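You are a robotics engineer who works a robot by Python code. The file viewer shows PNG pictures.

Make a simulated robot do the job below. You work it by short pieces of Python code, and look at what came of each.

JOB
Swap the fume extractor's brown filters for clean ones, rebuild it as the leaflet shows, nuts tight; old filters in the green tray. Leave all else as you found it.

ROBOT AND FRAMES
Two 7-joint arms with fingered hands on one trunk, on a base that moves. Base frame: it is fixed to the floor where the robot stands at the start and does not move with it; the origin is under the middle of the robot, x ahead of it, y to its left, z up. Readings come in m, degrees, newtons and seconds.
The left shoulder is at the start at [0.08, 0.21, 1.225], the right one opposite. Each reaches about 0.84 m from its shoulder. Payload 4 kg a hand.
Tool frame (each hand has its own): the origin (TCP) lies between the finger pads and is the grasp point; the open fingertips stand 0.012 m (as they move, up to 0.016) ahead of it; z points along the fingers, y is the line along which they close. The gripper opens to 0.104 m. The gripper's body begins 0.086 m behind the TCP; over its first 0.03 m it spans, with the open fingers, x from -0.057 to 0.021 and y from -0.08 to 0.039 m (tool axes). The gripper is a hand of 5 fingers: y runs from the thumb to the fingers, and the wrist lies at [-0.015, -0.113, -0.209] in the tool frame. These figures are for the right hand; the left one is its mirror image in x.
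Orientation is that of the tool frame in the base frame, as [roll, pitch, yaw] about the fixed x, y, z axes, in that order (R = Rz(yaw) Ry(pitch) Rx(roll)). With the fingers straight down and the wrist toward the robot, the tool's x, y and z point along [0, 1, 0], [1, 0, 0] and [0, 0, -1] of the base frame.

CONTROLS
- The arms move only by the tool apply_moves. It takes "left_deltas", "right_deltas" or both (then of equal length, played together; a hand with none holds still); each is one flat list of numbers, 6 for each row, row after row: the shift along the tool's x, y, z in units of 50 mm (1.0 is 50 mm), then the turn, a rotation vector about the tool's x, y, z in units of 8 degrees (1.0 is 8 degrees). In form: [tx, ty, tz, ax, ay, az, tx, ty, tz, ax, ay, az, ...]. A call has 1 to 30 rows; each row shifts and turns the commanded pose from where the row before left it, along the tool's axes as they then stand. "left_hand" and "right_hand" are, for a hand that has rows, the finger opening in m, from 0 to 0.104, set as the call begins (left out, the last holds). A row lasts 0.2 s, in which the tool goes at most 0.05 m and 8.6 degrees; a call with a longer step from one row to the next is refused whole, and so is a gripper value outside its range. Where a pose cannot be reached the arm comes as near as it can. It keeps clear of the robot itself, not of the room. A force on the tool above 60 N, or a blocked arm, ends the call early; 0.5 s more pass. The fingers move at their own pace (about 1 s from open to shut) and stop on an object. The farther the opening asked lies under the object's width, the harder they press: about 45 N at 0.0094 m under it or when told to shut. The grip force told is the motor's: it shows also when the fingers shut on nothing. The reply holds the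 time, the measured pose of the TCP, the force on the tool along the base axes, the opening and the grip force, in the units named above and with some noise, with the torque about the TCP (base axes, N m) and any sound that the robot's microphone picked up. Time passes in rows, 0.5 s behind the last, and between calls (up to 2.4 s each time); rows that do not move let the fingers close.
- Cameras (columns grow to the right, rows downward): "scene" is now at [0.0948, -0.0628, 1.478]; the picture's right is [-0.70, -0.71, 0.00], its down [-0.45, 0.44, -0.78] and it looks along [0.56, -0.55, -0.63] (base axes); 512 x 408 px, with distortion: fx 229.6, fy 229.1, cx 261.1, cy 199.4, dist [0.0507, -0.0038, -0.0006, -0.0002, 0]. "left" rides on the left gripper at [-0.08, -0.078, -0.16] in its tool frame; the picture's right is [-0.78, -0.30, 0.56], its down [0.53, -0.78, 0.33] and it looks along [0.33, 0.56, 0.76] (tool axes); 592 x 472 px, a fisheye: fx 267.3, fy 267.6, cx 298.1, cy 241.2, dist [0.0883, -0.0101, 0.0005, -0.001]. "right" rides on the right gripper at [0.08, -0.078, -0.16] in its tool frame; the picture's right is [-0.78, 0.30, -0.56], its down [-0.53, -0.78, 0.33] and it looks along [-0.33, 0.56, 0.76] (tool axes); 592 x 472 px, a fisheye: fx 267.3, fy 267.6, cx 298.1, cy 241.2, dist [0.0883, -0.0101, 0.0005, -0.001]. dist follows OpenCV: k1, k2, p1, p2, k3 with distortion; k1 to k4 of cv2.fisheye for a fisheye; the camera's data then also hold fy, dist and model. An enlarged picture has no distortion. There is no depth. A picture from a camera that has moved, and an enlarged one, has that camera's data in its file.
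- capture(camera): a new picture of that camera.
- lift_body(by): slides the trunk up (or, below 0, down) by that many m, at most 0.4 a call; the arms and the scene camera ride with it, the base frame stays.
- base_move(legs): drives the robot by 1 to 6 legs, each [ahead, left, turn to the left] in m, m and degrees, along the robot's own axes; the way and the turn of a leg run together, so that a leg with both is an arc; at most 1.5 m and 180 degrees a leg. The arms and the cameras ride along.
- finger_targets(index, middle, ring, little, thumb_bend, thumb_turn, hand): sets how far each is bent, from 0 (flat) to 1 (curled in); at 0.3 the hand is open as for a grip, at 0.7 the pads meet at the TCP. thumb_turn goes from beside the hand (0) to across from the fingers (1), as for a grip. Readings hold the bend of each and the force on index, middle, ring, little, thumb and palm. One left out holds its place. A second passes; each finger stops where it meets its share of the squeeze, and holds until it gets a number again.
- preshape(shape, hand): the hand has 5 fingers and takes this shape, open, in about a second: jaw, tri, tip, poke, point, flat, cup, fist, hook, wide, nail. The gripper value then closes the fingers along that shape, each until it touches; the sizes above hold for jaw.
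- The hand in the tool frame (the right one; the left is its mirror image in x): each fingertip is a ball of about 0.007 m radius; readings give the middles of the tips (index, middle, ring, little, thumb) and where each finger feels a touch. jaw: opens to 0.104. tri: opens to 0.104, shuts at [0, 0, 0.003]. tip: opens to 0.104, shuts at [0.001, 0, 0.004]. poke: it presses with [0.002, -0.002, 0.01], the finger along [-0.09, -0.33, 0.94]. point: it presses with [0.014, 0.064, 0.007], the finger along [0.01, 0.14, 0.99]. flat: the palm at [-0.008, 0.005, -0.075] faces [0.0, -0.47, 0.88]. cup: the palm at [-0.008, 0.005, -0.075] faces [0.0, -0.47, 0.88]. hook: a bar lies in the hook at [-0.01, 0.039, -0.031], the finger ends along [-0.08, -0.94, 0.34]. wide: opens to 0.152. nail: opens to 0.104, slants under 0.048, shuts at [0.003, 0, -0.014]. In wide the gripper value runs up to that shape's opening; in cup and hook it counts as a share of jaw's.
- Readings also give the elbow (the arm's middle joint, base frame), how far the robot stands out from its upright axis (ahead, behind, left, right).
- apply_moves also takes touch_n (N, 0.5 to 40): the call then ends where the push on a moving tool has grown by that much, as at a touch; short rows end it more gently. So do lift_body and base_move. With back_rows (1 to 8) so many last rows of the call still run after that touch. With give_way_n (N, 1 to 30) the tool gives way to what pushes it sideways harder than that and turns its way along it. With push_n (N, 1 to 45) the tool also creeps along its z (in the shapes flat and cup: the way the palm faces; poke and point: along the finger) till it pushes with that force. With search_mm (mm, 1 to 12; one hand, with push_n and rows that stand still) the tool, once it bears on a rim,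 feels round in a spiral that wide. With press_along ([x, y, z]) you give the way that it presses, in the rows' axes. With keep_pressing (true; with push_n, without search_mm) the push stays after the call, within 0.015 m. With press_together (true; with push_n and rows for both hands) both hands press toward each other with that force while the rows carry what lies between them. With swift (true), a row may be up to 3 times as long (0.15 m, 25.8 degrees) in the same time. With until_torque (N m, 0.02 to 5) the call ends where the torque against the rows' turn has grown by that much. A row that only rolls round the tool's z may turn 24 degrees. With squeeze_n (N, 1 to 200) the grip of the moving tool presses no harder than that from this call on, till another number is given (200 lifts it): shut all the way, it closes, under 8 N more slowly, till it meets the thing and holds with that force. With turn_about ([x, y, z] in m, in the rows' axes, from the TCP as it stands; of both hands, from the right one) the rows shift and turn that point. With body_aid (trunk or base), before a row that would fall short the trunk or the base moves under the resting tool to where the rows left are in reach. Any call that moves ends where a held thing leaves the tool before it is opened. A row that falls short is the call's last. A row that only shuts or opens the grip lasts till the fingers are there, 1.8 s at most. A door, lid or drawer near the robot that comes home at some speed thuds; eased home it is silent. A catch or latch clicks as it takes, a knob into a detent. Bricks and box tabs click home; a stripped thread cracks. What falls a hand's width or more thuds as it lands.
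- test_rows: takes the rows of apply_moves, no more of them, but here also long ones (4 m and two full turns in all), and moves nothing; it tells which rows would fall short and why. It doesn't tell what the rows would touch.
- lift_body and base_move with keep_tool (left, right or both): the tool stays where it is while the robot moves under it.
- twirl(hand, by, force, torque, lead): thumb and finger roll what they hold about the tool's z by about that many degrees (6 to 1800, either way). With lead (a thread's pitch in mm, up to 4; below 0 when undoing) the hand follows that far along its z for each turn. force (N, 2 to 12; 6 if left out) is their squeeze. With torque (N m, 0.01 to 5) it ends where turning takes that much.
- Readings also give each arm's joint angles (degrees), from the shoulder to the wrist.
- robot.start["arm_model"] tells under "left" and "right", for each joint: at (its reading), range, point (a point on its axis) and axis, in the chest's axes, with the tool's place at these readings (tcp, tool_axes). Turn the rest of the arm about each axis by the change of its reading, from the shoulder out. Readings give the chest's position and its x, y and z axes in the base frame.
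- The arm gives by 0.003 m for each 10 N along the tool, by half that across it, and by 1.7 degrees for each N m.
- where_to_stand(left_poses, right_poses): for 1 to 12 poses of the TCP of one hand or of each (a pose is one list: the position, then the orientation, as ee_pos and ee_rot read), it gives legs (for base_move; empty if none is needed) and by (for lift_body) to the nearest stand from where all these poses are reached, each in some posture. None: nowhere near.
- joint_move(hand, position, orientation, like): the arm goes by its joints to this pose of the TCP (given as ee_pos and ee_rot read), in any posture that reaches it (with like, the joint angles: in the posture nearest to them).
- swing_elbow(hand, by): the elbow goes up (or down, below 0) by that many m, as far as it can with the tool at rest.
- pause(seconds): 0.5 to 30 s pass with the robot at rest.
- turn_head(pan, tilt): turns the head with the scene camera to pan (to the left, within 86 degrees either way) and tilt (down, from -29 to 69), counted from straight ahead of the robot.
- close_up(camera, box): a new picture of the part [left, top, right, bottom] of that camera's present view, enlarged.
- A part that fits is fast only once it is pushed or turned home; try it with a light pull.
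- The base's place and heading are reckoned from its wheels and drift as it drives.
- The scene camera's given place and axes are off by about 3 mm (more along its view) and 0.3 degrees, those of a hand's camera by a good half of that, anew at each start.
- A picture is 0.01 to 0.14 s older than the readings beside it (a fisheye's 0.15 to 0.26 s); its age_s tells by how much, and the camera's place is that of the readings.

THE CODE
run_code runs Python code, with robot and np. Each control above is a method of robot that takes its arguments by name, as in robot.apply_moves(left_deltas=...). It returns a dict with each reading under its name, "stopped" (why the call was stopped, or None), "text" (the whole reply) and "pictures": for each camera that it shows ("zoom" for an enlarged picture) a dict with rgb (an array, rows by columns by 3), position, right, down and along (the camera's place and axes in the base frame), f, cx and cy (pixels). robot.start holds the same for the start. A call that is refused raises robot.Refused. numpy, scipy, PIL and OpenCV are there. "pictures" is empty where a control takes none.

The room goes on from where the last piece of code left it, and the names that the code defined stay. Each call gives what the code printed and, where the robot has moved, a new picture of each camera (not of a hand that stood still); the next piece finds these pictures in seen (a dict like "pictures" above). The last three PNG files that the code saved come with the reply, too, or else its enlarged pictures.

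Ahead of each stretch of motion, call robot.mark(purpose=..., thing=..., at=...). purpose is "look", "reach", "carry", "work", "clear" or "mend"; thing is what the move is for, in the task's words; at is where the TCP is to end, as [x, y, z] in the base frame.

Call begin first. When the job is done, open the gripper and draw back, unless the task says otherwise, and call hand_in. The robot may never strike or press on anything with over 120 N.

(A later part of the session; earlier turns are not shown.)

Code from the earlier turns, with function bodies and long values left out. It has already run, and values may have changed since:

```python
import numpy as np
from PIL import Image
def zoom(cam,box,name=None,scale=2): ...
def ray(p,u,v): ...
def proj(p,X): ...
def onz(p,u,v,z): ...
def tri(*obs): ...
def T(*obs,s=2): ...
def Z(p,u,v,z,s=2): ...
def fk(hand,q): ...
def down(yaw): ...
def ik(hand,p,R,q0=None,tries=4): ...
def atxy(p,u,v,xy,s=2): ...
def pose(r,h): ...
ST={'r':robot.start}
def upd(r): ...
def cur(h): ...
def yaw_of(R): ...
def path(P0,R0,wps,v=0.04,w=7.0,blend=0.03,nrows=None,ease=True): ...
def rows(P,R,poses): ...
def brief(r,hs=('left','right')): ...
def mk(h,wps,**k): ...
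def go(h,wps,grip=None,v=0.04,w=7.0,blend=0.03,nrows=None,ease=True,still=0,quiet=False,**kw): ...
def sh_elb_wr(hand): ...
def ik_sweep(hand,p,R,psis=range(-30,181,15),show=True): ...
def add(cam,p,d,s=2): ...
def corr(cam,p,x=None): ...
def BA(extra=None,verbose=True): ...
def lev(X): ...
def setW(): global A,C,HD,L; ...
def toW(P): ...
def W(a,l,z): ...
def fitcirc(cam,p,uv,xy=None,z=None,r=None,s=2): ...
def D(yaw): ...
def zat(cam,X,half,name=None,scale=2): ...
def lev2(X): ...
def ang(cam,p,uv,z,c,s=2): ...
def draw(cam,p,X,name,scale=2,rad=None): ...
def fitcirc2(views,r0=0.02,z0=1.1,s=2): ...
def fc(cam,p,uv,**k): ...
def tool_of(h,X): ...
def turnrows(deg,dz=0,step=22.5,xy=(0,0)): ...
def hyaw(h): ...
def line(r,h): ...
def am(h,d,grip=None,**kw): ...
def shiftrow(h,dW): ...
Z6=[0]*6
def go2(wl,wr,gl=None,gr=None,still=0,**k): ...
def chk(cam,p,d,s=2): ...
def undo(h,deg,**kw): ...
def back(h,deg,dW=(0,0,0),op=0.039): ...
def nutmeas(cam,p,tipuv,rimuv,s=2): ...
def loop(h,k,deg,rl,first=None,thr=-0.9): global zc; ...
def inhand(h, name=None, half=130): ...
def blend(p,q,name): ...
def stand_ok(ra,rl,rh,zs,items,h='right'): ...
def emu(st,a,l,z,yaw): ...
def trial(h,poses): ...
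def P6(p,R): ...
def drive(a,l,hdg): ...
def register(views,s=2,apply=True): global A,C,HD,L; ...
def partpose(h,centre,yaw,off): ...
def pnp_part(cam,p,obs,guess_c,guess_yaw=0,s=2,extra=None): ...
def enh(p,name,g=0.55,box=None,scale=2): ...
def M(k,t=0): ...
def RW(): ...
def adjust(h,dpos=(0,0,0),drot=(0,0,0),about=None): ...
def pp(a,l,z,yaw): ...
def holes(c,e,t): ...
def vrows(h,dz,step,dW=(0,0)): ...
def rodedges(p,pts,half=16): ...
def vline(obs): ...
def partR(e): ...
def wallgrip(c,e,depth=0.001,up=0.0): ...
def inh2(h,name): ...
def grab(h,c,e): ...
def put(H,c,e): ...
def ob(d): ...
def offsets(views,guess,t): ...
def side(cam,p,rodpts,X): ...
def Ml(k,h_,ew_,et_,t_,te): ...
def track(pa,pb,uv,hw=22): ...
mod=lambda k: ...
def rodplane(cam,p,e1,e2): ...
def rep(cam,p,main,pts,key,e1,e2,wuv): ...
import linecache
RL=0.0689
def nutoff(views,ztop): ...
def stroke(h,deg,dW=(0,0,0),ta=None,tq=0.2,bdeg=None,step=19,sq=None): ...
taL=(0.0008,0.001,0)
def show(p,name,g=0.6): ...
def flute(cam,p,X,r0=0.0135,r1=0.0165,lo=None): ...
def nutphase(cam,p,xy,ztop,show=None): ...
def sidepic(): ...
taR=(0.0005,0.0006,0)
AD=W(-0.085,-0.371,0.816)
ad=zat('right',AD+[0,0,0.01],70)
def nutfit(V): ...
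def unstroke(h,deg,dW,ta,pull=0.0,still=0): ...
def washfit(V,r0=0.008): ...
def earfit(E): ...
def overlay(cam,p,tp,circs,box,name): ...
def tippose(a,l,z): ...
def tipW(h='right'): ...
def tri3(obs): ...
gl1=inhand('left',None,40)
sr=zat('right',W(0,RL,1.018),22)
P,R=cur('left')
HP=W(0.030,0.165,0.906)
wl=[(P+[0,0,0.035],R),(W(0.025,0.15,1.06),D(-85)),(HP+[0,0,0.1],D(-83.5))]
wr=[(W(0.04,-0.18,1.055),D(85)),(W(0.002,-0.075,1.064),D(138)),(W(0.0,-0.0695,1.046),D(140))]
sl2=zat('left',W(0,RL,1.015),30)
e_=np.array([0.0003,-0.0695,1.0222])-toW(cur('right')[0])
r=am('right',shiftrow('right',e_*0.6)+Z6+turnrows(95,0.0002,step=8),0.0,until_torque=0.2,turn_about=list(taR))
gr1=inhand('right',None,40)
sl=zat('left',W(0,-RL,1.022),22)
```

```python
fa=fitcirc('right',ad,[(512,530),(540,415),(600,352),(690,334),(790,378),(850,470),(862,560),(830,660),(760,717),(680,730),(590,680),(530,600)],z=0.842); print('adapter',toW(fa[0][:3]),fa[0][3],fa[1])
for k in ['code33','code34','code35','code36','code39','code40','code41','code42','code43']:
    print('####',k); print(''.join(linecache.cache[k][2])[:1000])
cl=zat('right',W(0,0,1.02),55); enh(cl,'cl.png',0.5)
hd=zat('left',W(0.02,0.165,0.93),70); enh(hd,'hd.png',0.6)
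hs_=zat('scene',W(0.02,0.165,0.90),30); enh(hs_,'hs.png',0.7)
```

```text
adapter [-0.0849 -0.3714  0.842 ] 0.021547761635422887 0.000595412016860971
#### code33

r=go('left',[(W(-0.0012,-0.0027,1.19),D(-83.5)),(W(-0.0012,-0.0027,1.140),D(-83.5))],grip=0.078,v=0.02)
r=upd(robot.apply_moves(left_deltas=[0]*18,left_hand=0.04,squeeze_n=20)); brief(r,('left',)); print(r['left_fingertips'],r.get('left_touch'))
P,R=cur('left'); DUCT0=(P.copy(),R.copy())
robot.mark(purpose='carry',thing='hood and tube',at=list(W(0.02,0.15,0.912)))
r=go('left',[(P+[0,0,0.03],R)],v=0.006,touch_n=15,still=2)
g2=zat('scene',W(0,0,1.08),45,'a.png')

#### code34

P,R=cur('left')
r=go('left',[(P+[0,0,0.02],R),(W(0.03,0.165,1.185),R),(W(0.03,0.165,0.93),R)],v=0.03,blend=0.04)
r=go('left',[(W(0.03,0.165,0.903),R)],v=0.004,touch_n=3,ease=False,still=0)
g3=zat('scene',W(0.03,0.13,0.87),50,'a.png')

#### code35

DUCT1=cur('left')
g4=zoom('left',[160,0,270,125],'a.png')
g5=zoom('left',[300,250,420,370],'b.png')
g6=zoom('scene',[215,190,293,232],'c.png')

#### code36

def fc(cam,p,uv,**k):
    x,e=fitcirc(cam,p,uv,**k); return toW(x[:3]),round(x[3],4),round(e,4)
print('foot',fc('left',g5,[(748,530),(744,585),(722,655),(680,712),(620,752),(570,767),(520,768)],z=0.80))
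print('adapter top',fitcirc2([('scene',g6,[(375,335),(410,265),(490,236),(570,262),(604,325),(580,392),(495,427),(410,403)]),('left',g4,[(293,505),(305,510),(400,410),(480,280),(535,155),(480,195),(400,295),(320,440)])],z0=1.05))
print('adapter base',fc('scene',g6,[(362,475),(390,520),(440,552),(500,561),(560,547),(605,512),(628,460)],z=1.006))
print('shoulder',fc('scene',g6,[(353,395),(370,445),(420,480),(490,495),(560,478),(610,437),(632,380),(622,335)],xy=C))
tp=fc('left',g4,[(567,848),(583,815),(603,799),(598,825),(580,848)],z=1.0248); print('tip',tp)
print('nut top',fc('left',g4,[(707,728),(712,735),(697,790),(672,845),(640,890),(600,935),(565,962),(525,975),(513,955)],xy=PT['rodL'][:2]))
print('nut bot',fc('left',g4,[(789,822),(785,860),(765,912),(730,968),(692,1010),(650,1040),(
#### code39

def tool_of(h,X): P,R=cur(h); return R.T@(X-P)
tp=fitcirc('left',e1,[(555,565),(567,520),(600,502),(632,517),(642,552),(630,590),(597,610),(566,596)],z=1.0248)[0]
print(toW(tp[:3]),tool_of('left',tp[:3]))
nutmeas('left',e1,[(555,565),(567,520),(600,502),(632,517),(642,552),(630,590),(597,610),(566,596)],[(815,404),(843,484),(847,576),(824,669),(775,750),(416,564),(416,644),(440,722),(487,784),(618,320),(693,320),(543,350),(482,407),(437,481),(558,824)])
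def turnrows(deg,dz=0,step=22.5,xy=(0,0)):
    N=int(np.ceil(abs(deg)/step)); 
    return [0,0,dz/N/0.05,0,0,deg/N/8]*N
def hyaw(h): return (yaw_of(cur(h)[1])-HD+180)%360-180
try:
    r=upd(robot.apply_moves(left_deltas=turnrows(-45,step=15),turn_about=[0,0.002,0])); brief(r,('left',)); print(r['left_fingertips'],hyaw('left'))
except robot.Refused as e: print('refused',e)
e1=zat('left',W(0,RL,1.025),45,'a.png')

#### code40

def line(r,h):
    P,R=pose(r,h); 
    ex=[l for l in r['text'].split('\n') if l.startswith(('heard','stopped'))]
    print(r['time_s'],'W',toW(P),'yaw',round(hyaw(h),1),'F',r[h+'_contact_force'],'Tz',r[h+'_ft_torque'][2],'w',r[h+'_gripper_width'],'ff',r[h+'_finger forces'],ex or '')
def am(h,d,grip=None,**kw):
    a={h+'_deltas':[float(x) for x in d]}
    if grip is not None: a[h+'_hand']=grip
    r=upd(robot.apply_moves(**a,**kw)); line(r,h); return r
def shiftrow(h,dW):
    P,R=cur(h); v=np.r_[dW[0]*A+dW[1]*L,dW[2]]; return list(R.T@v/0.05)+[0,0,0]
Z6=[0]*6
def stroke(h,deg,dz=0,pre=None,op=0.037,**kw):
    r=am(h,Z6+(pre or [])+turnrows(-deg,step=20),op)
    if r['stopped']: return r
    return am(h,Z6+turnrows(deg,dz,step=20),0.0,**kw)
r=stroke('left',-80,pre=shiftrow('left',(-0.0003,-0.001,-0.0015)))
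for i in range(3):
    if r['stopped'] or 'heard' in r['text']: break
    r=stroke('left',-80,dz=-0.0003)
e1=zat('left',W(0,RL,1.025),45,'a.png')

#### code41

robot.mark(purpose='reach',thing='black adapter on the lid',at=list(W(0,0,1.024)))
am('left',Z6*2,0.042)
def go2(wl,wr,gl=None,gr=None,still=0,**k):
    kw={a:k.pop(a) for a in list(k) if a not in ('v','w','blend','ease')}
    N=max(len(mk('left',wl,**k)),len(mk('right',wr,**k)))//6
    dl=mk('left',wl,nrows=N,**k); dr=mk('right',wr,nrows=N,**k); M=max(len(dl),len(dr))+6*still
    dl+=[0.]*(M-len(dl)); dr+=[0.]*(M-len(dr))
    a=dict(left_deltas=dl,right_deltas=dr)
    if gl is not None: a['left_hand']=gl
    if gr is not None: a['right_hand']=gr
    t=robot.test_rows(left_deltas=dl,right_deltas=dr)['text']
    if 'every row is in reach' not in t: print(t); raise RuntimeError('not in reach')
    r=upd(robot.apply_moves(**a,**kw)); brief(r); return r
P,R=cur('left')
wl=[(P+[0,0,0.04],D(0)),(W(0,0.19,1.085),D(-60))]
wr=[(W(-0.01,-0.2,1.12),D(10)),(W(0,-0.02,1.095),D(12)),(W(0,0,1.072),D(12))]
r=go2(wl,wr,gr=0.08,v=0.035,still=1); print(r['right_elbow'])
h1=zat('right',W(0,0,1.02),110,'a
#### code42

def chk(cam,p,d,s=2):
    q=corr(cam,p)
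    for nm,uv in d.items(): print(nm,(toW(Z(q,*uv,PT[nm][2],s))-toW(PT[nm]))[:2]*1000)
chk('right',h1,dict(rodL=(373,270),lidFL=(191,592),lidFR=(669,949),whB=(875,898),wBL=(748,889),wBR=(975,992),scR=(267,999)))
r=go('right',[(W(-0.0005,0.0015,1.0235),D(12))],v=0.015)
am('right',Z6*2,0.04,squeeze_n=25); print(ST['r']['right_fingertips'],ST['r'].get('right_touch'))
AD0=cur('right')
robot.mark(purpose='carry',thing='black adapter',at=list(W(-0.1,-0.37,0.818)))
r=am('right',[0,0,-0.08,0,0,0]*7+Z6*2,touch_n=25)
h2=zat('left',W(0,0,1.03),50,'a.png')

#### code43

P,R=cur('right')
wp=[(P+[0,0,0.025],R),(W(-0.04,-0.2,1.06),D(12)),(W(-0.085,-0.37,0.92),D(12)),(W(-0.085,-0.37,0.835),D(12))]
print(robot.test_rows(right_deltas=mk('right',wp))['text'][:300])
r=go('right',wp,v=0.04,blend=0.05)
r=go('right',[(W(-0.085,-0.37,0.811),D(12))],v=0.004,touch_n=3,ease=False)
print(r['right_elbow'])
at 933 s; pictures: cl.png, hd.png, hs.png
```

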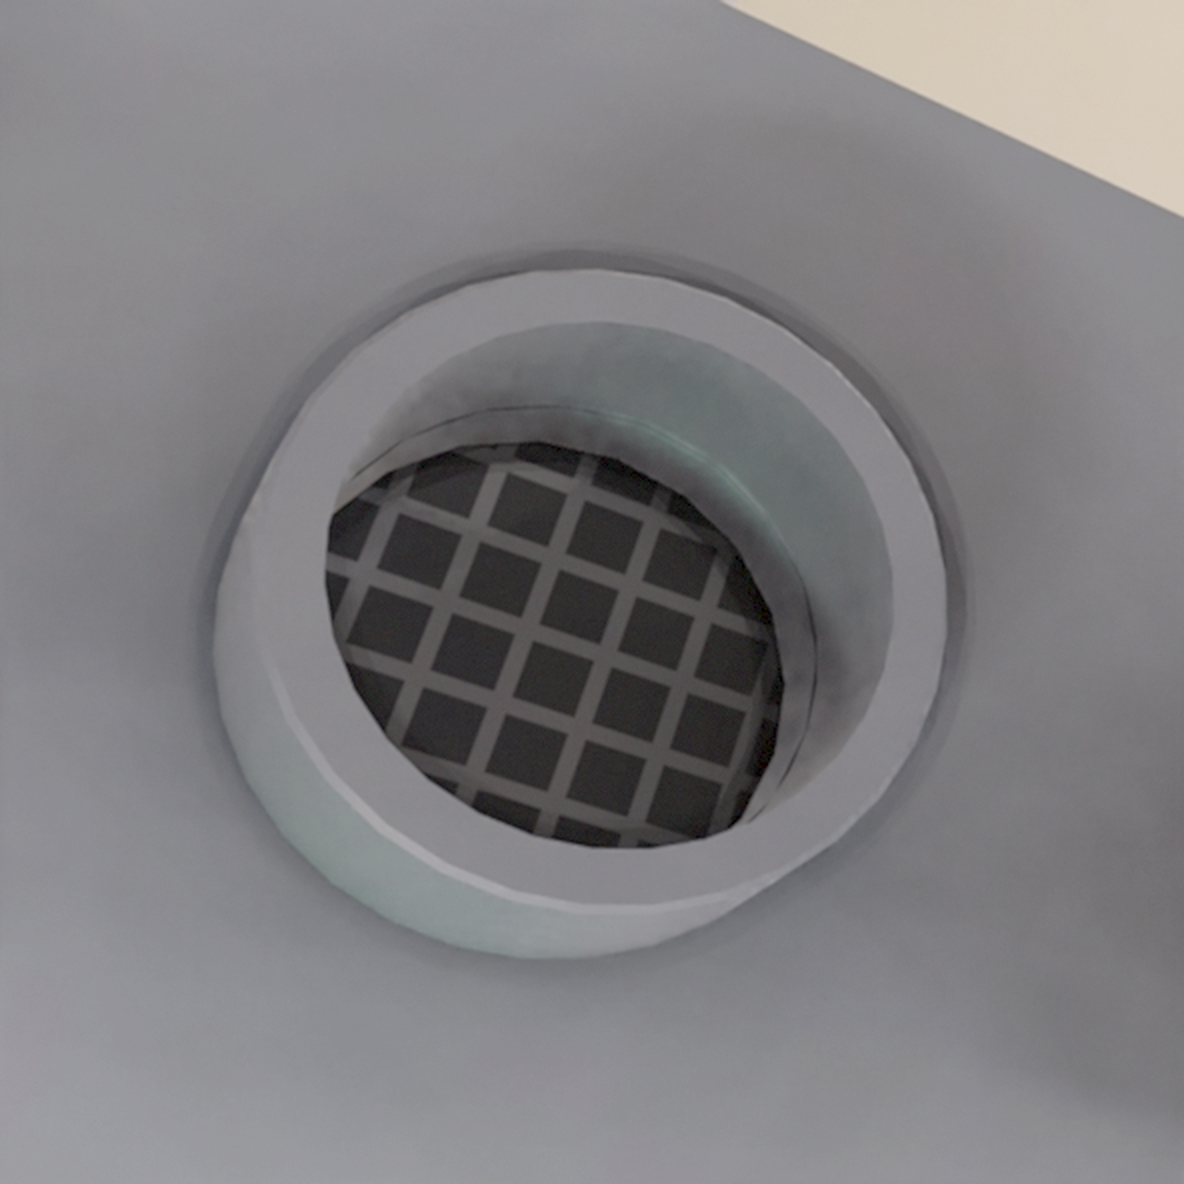

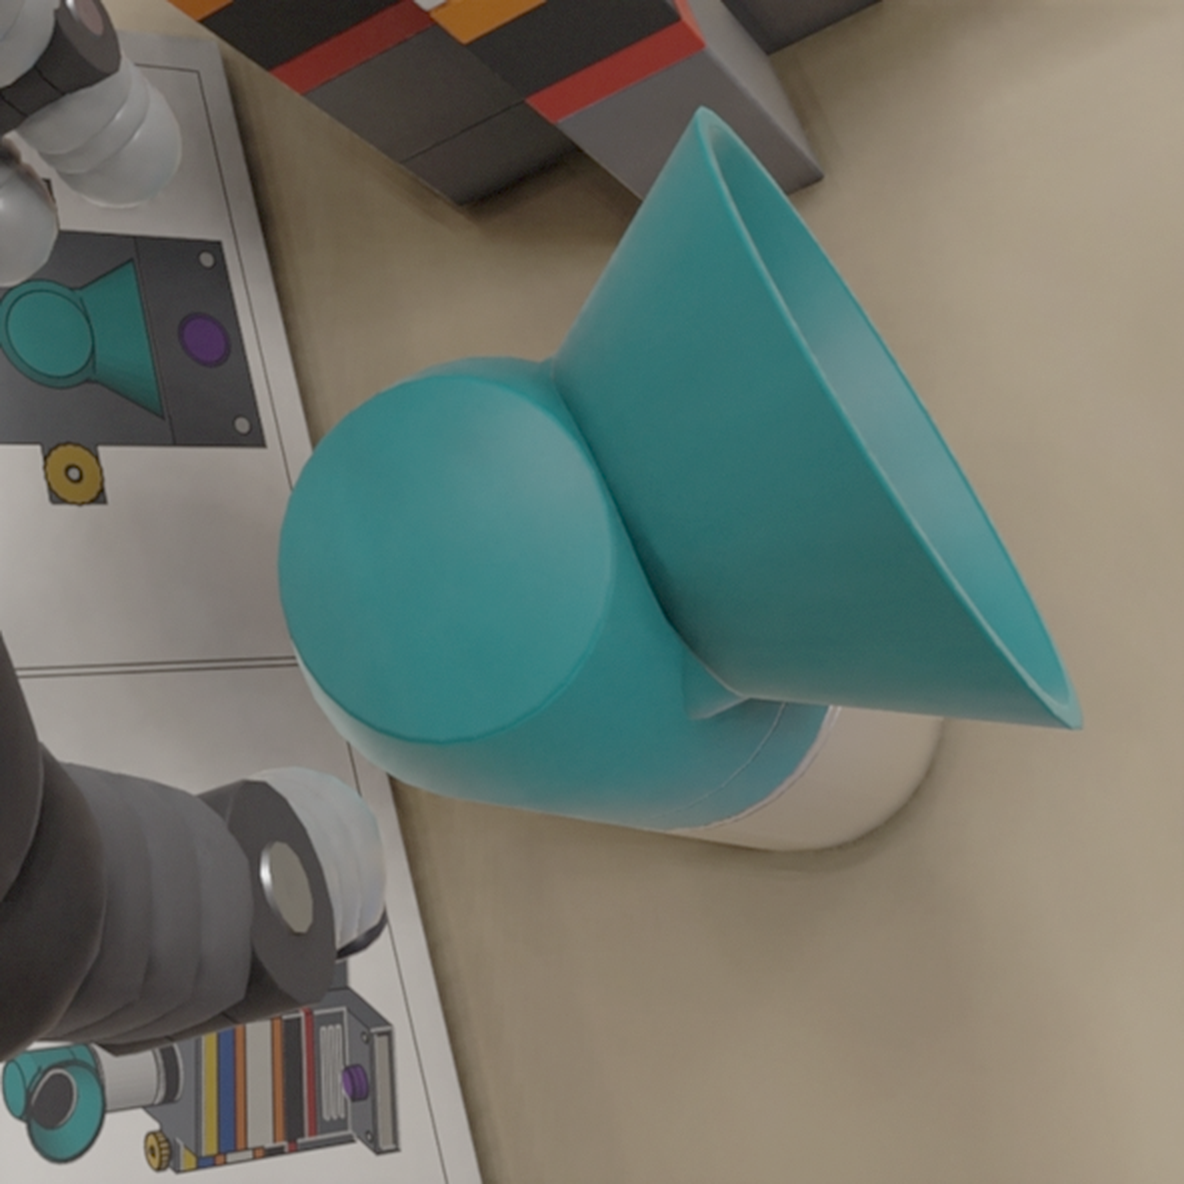

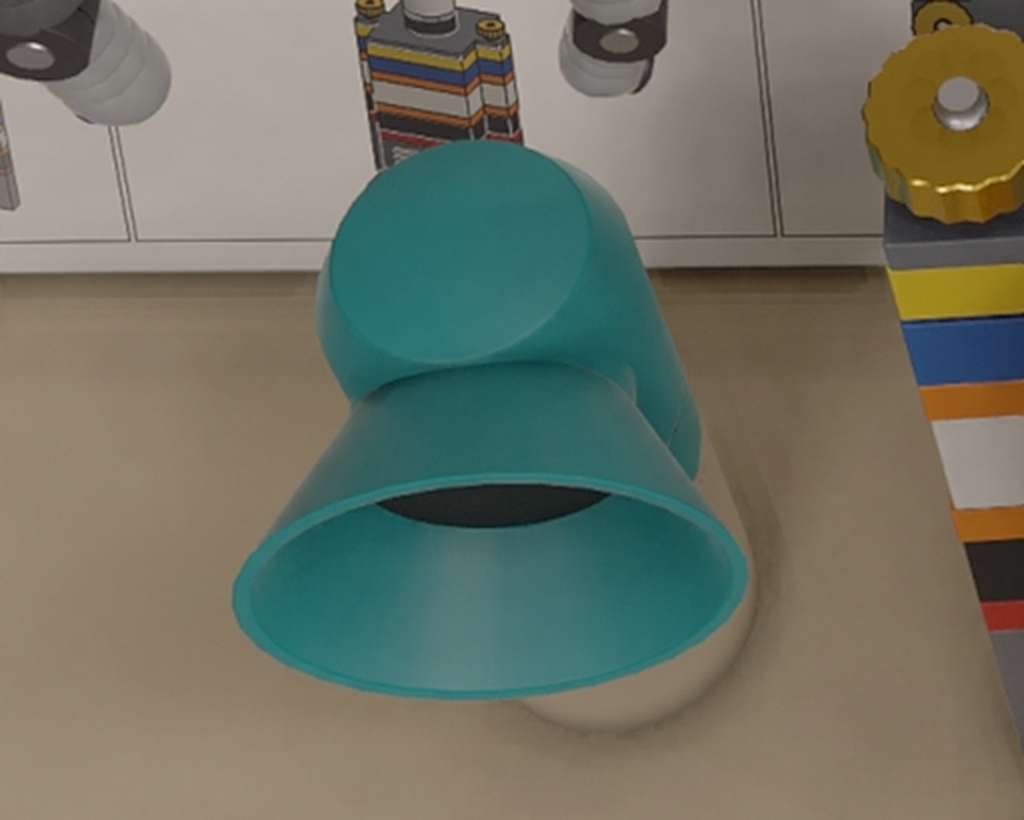

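```python
print(AD, toW(AD) if len(AD)==3 else None)
for h in ['left','right']:
    p,R=cur(h)[:2]
    print(h,toW(p),hyaw(h) if True else None)
```

```text
[ 0.3562 -0.9056  0.816 ] [-0.085 -0.371  0.816]
left [0.0314 0.1663 1.0057] -83.61645362004984
right [-0.0002 -0.0686  1.0226] -10.320467931463668
at 933 s; pictures: none, as the robot has not moved
```

```python
uvL=[(279,570),(320,440),(450,376),(560,420),(612,560),(570,680),(440,743),(320,680)]
uvS=[(331,265),(380,175),(480,140),(565,170),(590,235),(545,320),(440,361),(355,330)]
print(fitcirc2([('left',hd,uvL),('scene',hs_,uvS)],r0=0.02,z0=0.94))
uvC=[(255,590),(300,410),(440,295),(590,268),(780,325),(915,470),(946,620),(880,795),(750,882),(600,905),(420,850),(290,710)]
x,e=fitcirc('right',cl,uvC,z=1.024); print(toW(x[:3]),x[3],e)
p=robot.capture(camera='scene')['pictures']['scene']
Image.fromarray(p['rgb']).resize((1024,816),Image.LANCZOS).save('s.png')
p=robot.capture(camera='left')['pictures']['left']
Image.fromarray(p['rgb']).resize((1184,944),Image.LANCZOS).save('l.png')
p=robot.capture(camera='right')['pictures']['right']
Image.fromarray(p['rgb']).resize((1184,944),Image.LANCZOS).save('r.png')
```

```text
(array([0.0295, 0.1647, 0.9394]), np.float64(0.021957346612650776), np.float64(0.0009519669410999604))
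[-0.0015  0.0012  1.024 ] 0.02159976882335112 0.00019752257357146669
at 933 s; pictures: s.png, l.png, r.png
```

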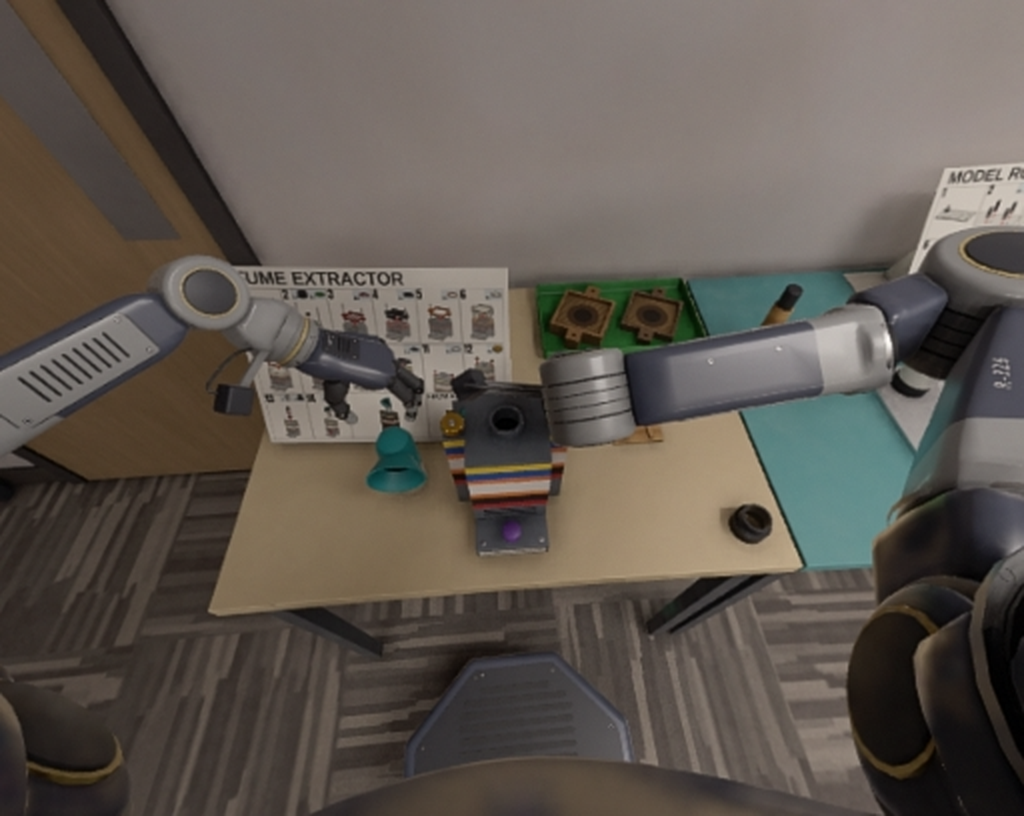

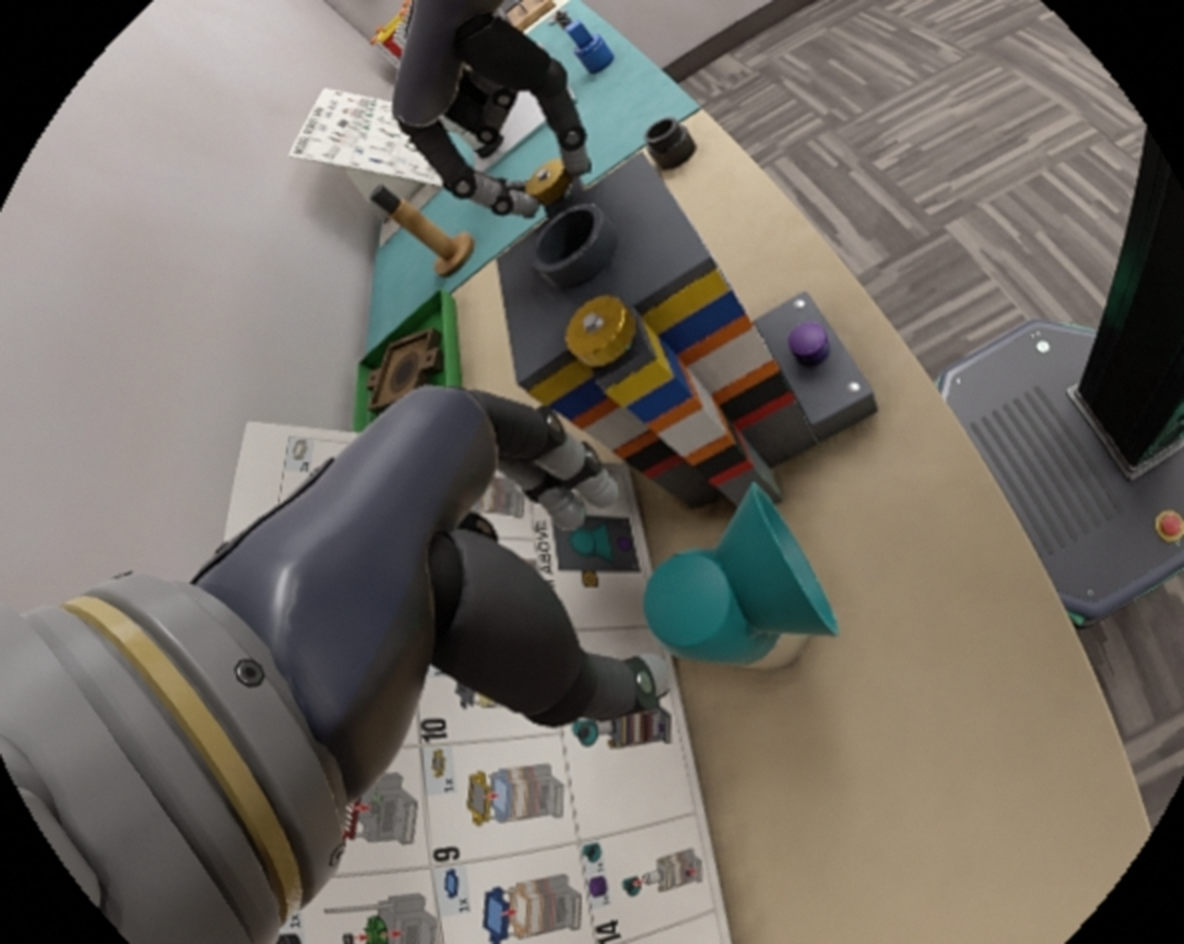

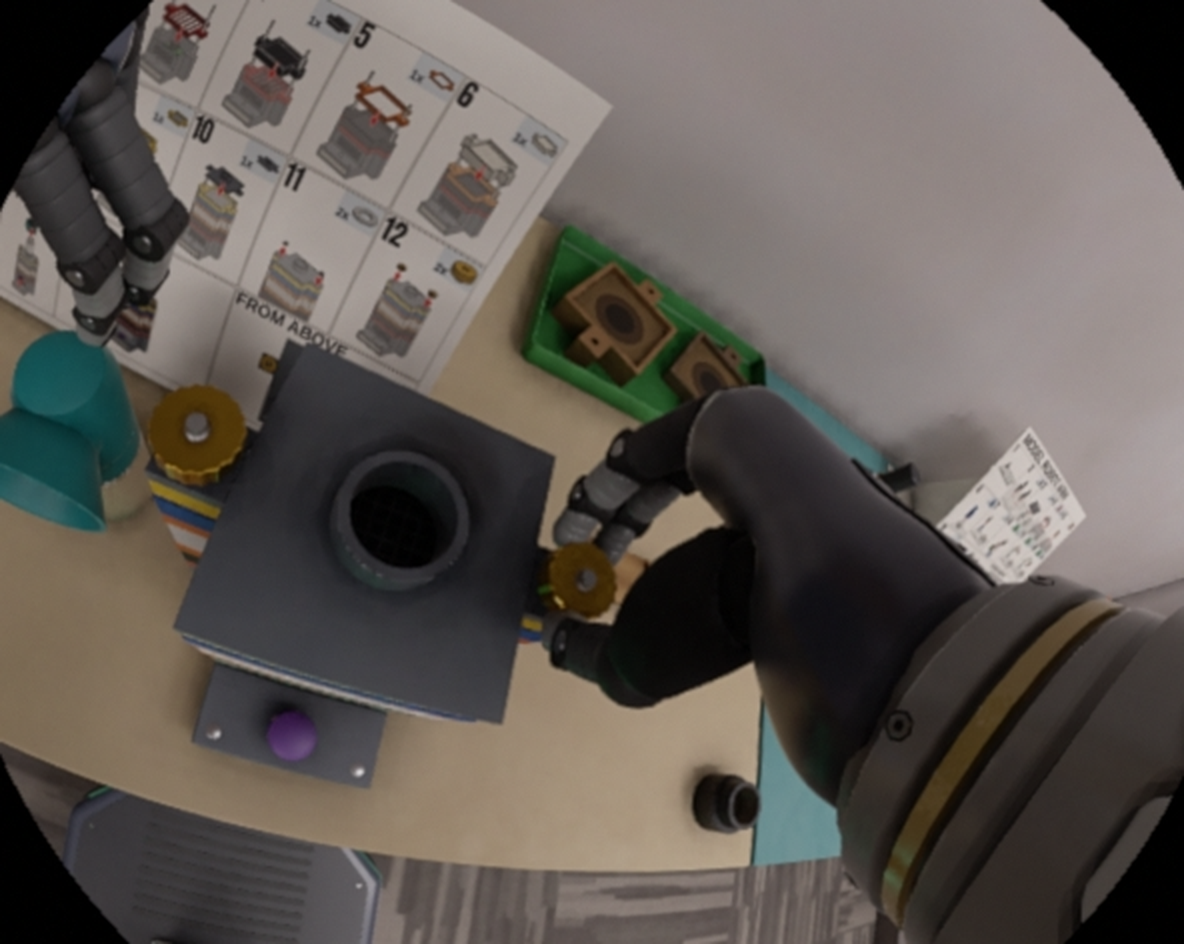

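```python
p=zoom('left',[240,230,370,472],'a.png',2)
p=zoom('left',[260,235,340,315],'b.png',2)
p=zoom('scene',[130,180,240,230],'c.png',2)
```

```text
at 933 s; pictures: a.png, b.png, c.png
```

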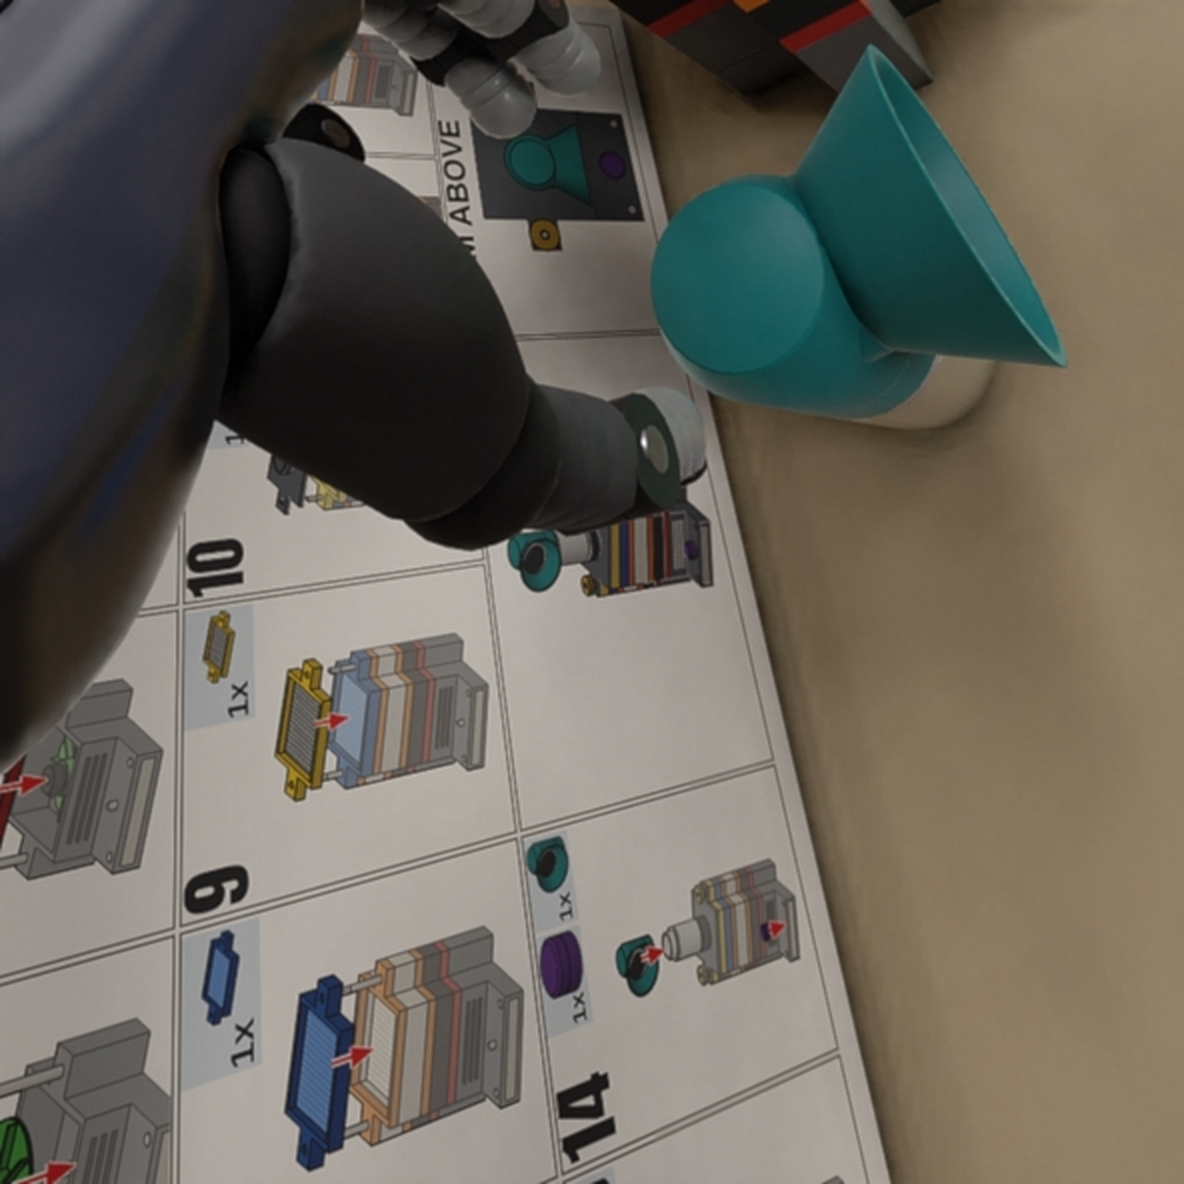

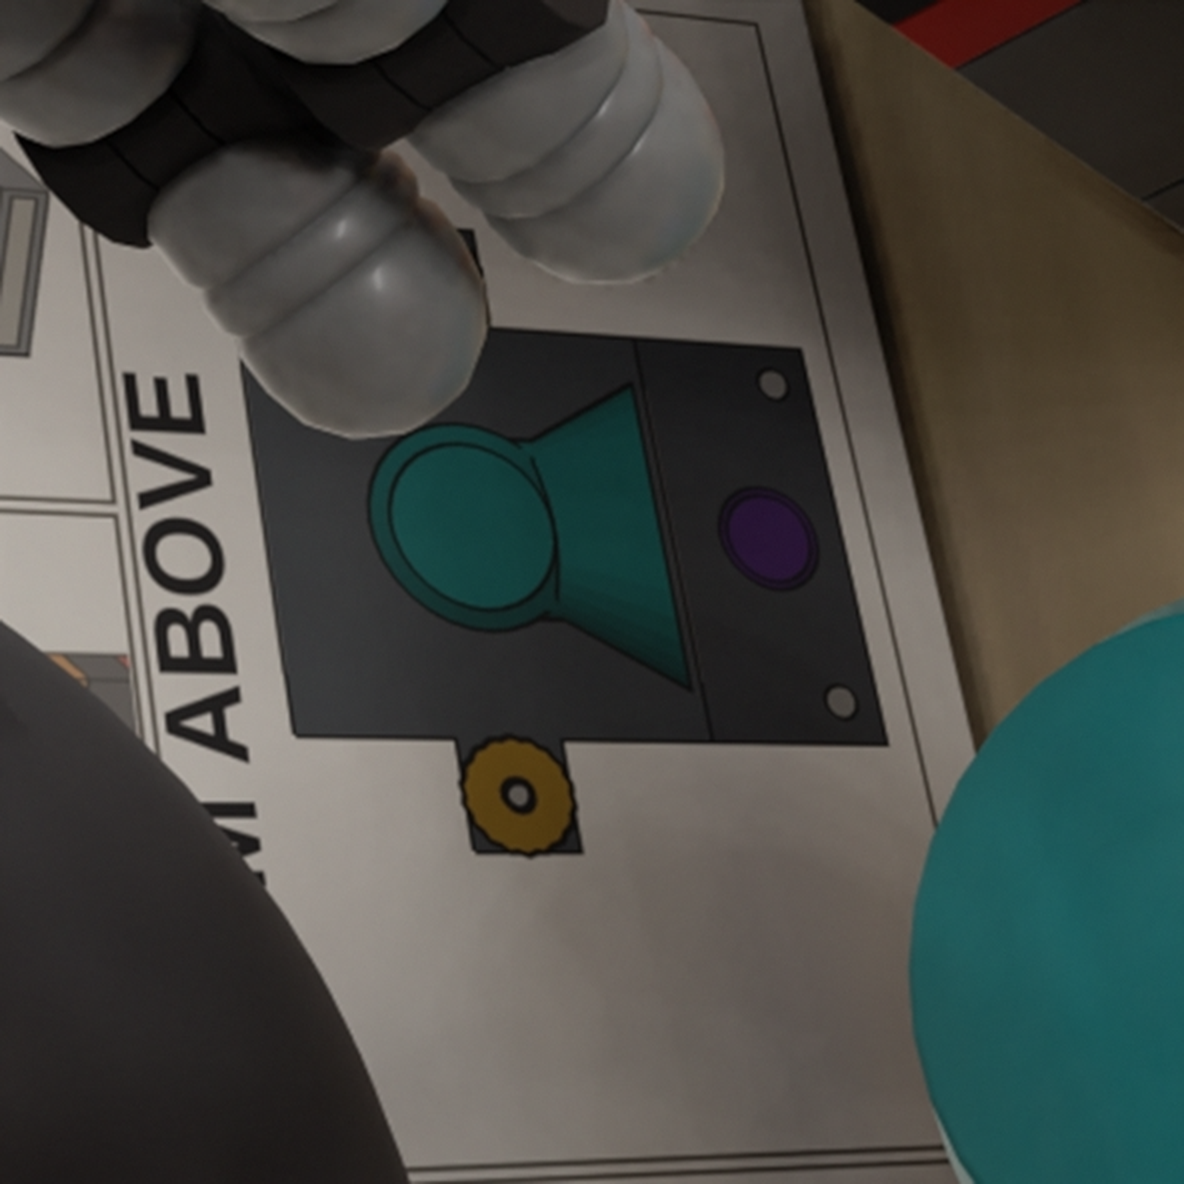

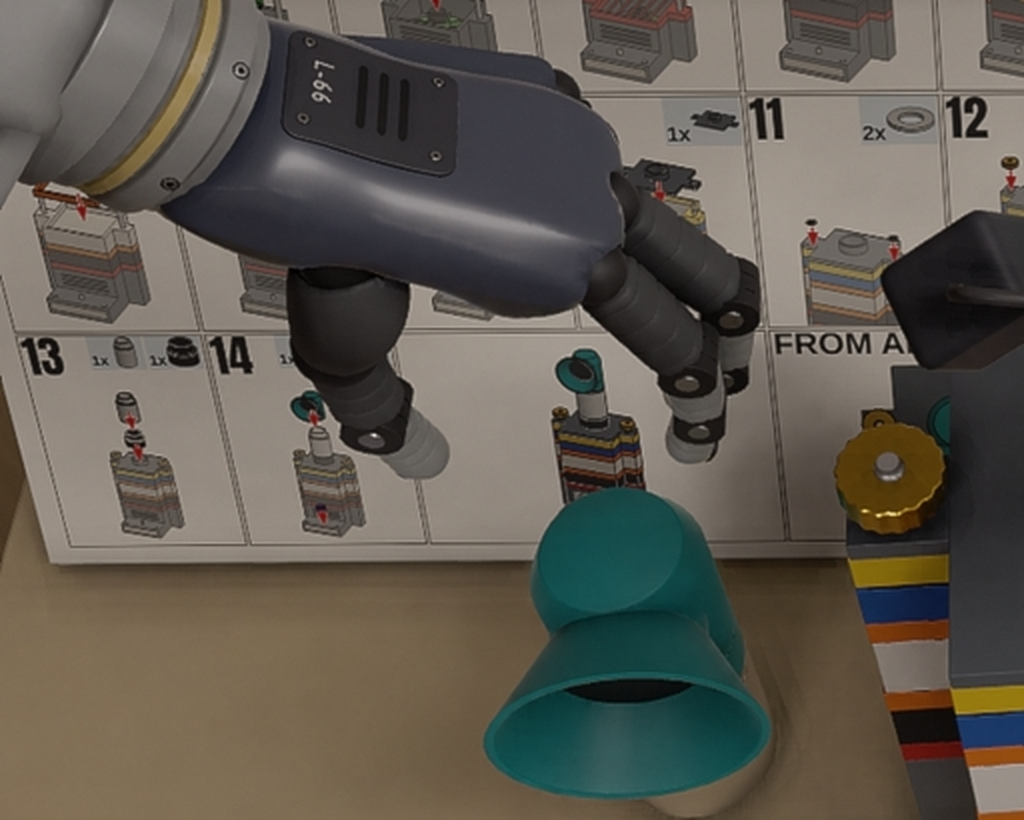

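```python
AD=W(-0.0849,-0.3714,0.816)
robot.mark(purpose='clear',thing='right nut',at=[float(x) for x in W(-0.0002,-0.0686,1.065)])
r=am('right',Z6*3,grip=0.046)
wps=[(W(-0.0002,-0.0686,1.065),D(-10)),(W(-0.03,-0.2,1.055),D(0)),(AD+[0,0,0.14],D(10)),(AD+[0,0,0.065],D(12))]
print(trial('right',wps))
robot.mark(purpose='reach',thing='black adapter',at=[float(x) for x in AD])
r=go('right',wps,v=0.04)
r=upd(robot.preshape(shape='jaw',hand='right')); line(r,'right')
ad=zat('right',W(-0.0849,-0.3714,0.83),60,'a.png')
```

```text
934.7 W [-0.0005 -0.0681  1.0227] yaw -10.4 F [0.1, 0.3, -0.9] Tz -0.01 w 0.0446 ff [0.1, 0.1, 0.0, 0.0, 0.0, 0.1] 
every row is in reach
right 
t 938.1 stopped: None
  right pos [ 0.355  -0.9078  0.8822] ('W', array([-0.0855, -0.3735,  0.8822])) rot [-179.9, 0.0, 83.7] F [-0.6, -0.5, 1.1] T [-0.04, -0.03, 0.01] w 0.0447 g 0.0 ff [0.0, 0.1, 0.0, 0.0, 0.0, 0.1] q [99.5, 87.9, -138.4, 107.3, 42.5, -9.5, 31.5]
  note: right joints allow a turn about the tool's z of: [120.0, -10.0]
939.0 W [-0.0854 -0.371   0.8831] yaw 12.0 F [-0.5, 0.6, -0.3] Tz -0.03 w 0.0967 ff [0.0, 0.0, 0.0, 0.0, 0.1, 0.0]
at 939 s; pictures: scene, right, a.png
```

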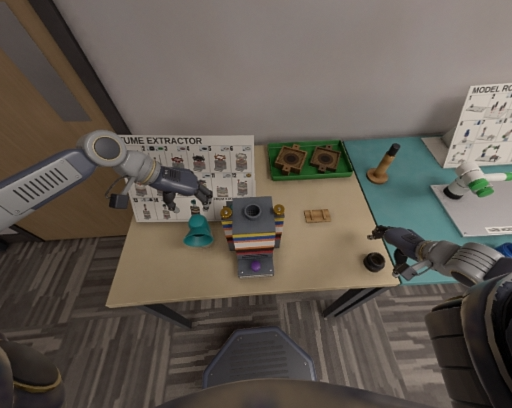

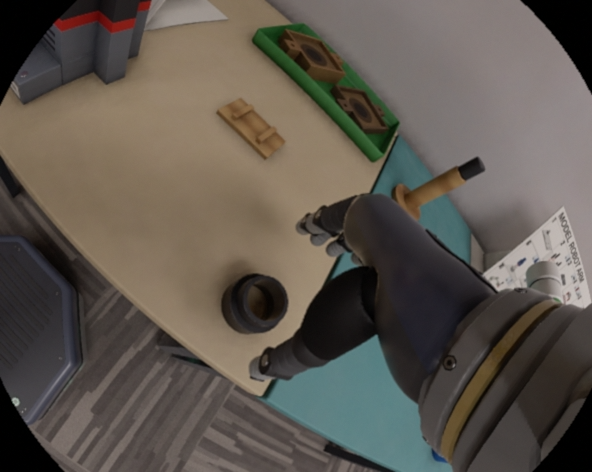

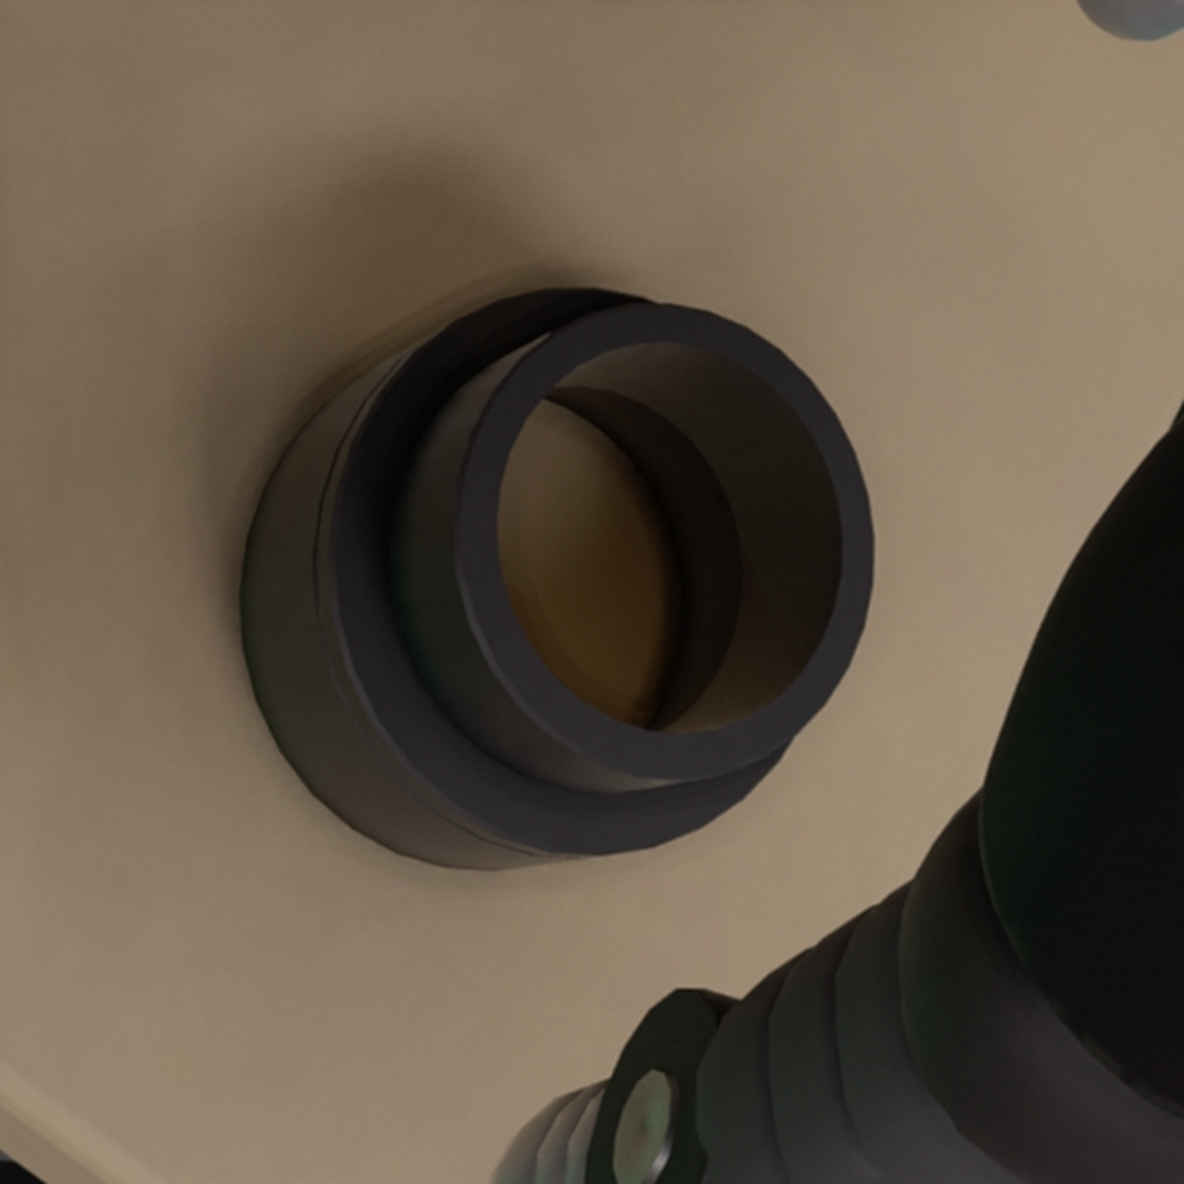

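```python
uv=[(455,545),(480,420),(550,335),(660,303),(770,342),(850,440),(874,550),(845,670),(780,745),(670,783),(570,745),(490,660)]
x,e=fitcirc('right',ad,uv,z=0.842); print(toW(x[:3]),x[3],e)
x,e=fitcirc('right',ad,uv,r=0.0216); print(toW(x[:3]),x[3],e)
line(ST['r'],'right')
```

```text
[-0.0855 -0.3708  0.842 ] 0.02169539022468274 0.00038657055727196396
[-0.0859 -0.3705  0.8429] 0.021599897573034713 0.00038405764624096714
939.0 W [-0.0854 -0.371   0.8831] yaw 12.0 F [-0.5, 0.6, -0.3] Tz -0.03 w 0.0967 ff [0.0, 0.0, 0.0, 0.0, 0.1, 0.0]
at 939 s; pictures: none, as the robot has not moved
```

```python
robot.mark(purpose='reach',thing='black adapter',at=[float(x) for x in W(-0.0853,-0.371,0.816)])
r=go('right',[(W(-0.0853,-0.371,0.816),D(12))],grip=0.078,v=0.025,still=1)
line(r,'right')
```

```text
t 940.7 stopped: None
  right pos [ 0.3559 -0.9075  0.8135] ('W', array([-0.0847, -0.3729,  0.8135])) rot [179.6, 0.0, 83.8] F [-0.5, 0.2, -1.4] T [0.0, -0.01, -0.02] w 0.0802 g 0.0 ff [0.0, 0.1, 0.0, 0.0, 0.0, 0.0] q [100.3, 74.8, -140.8, 96.3, 36.6, -7.8, 27.9]
  note: right joints allow a turn about the tool's z of: [150.0, -10.0]
940.7 W [-0.0847 -0.3729  0.8135] yaw 12.1 F [-0.5, 0.2, -1.4] Tz -0.02 w 0.0802 ff [0.0, 0.1, 0.0, 0.0, 0.0, 0.0]
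at 941 s; pictures: scene, right
```

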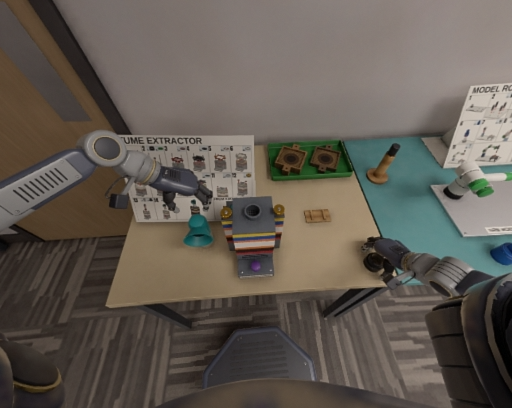

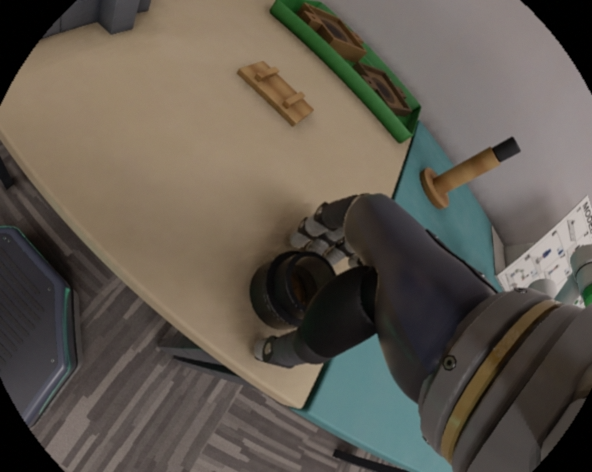

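```python
r=am('right',shiftrow('right',(-0.0005,0.0015,0.003))+Z6*6,grip=0.04,squeeze_n=25)
print(r['right_grasp_force'])
ih=inhand('right','a.png',90)
```

```text
942.6 W [-0.0851 -0.3718  0.8169] yaw 12.1 F [-0.5, -0.5, -0.1] Tz 0.03 w 0.0428 ff [7.4, 4.5, 0.0, 0.0, 11.7, 0.0] 
9.5
at 943 s; pictures: scene, right, a.png
```

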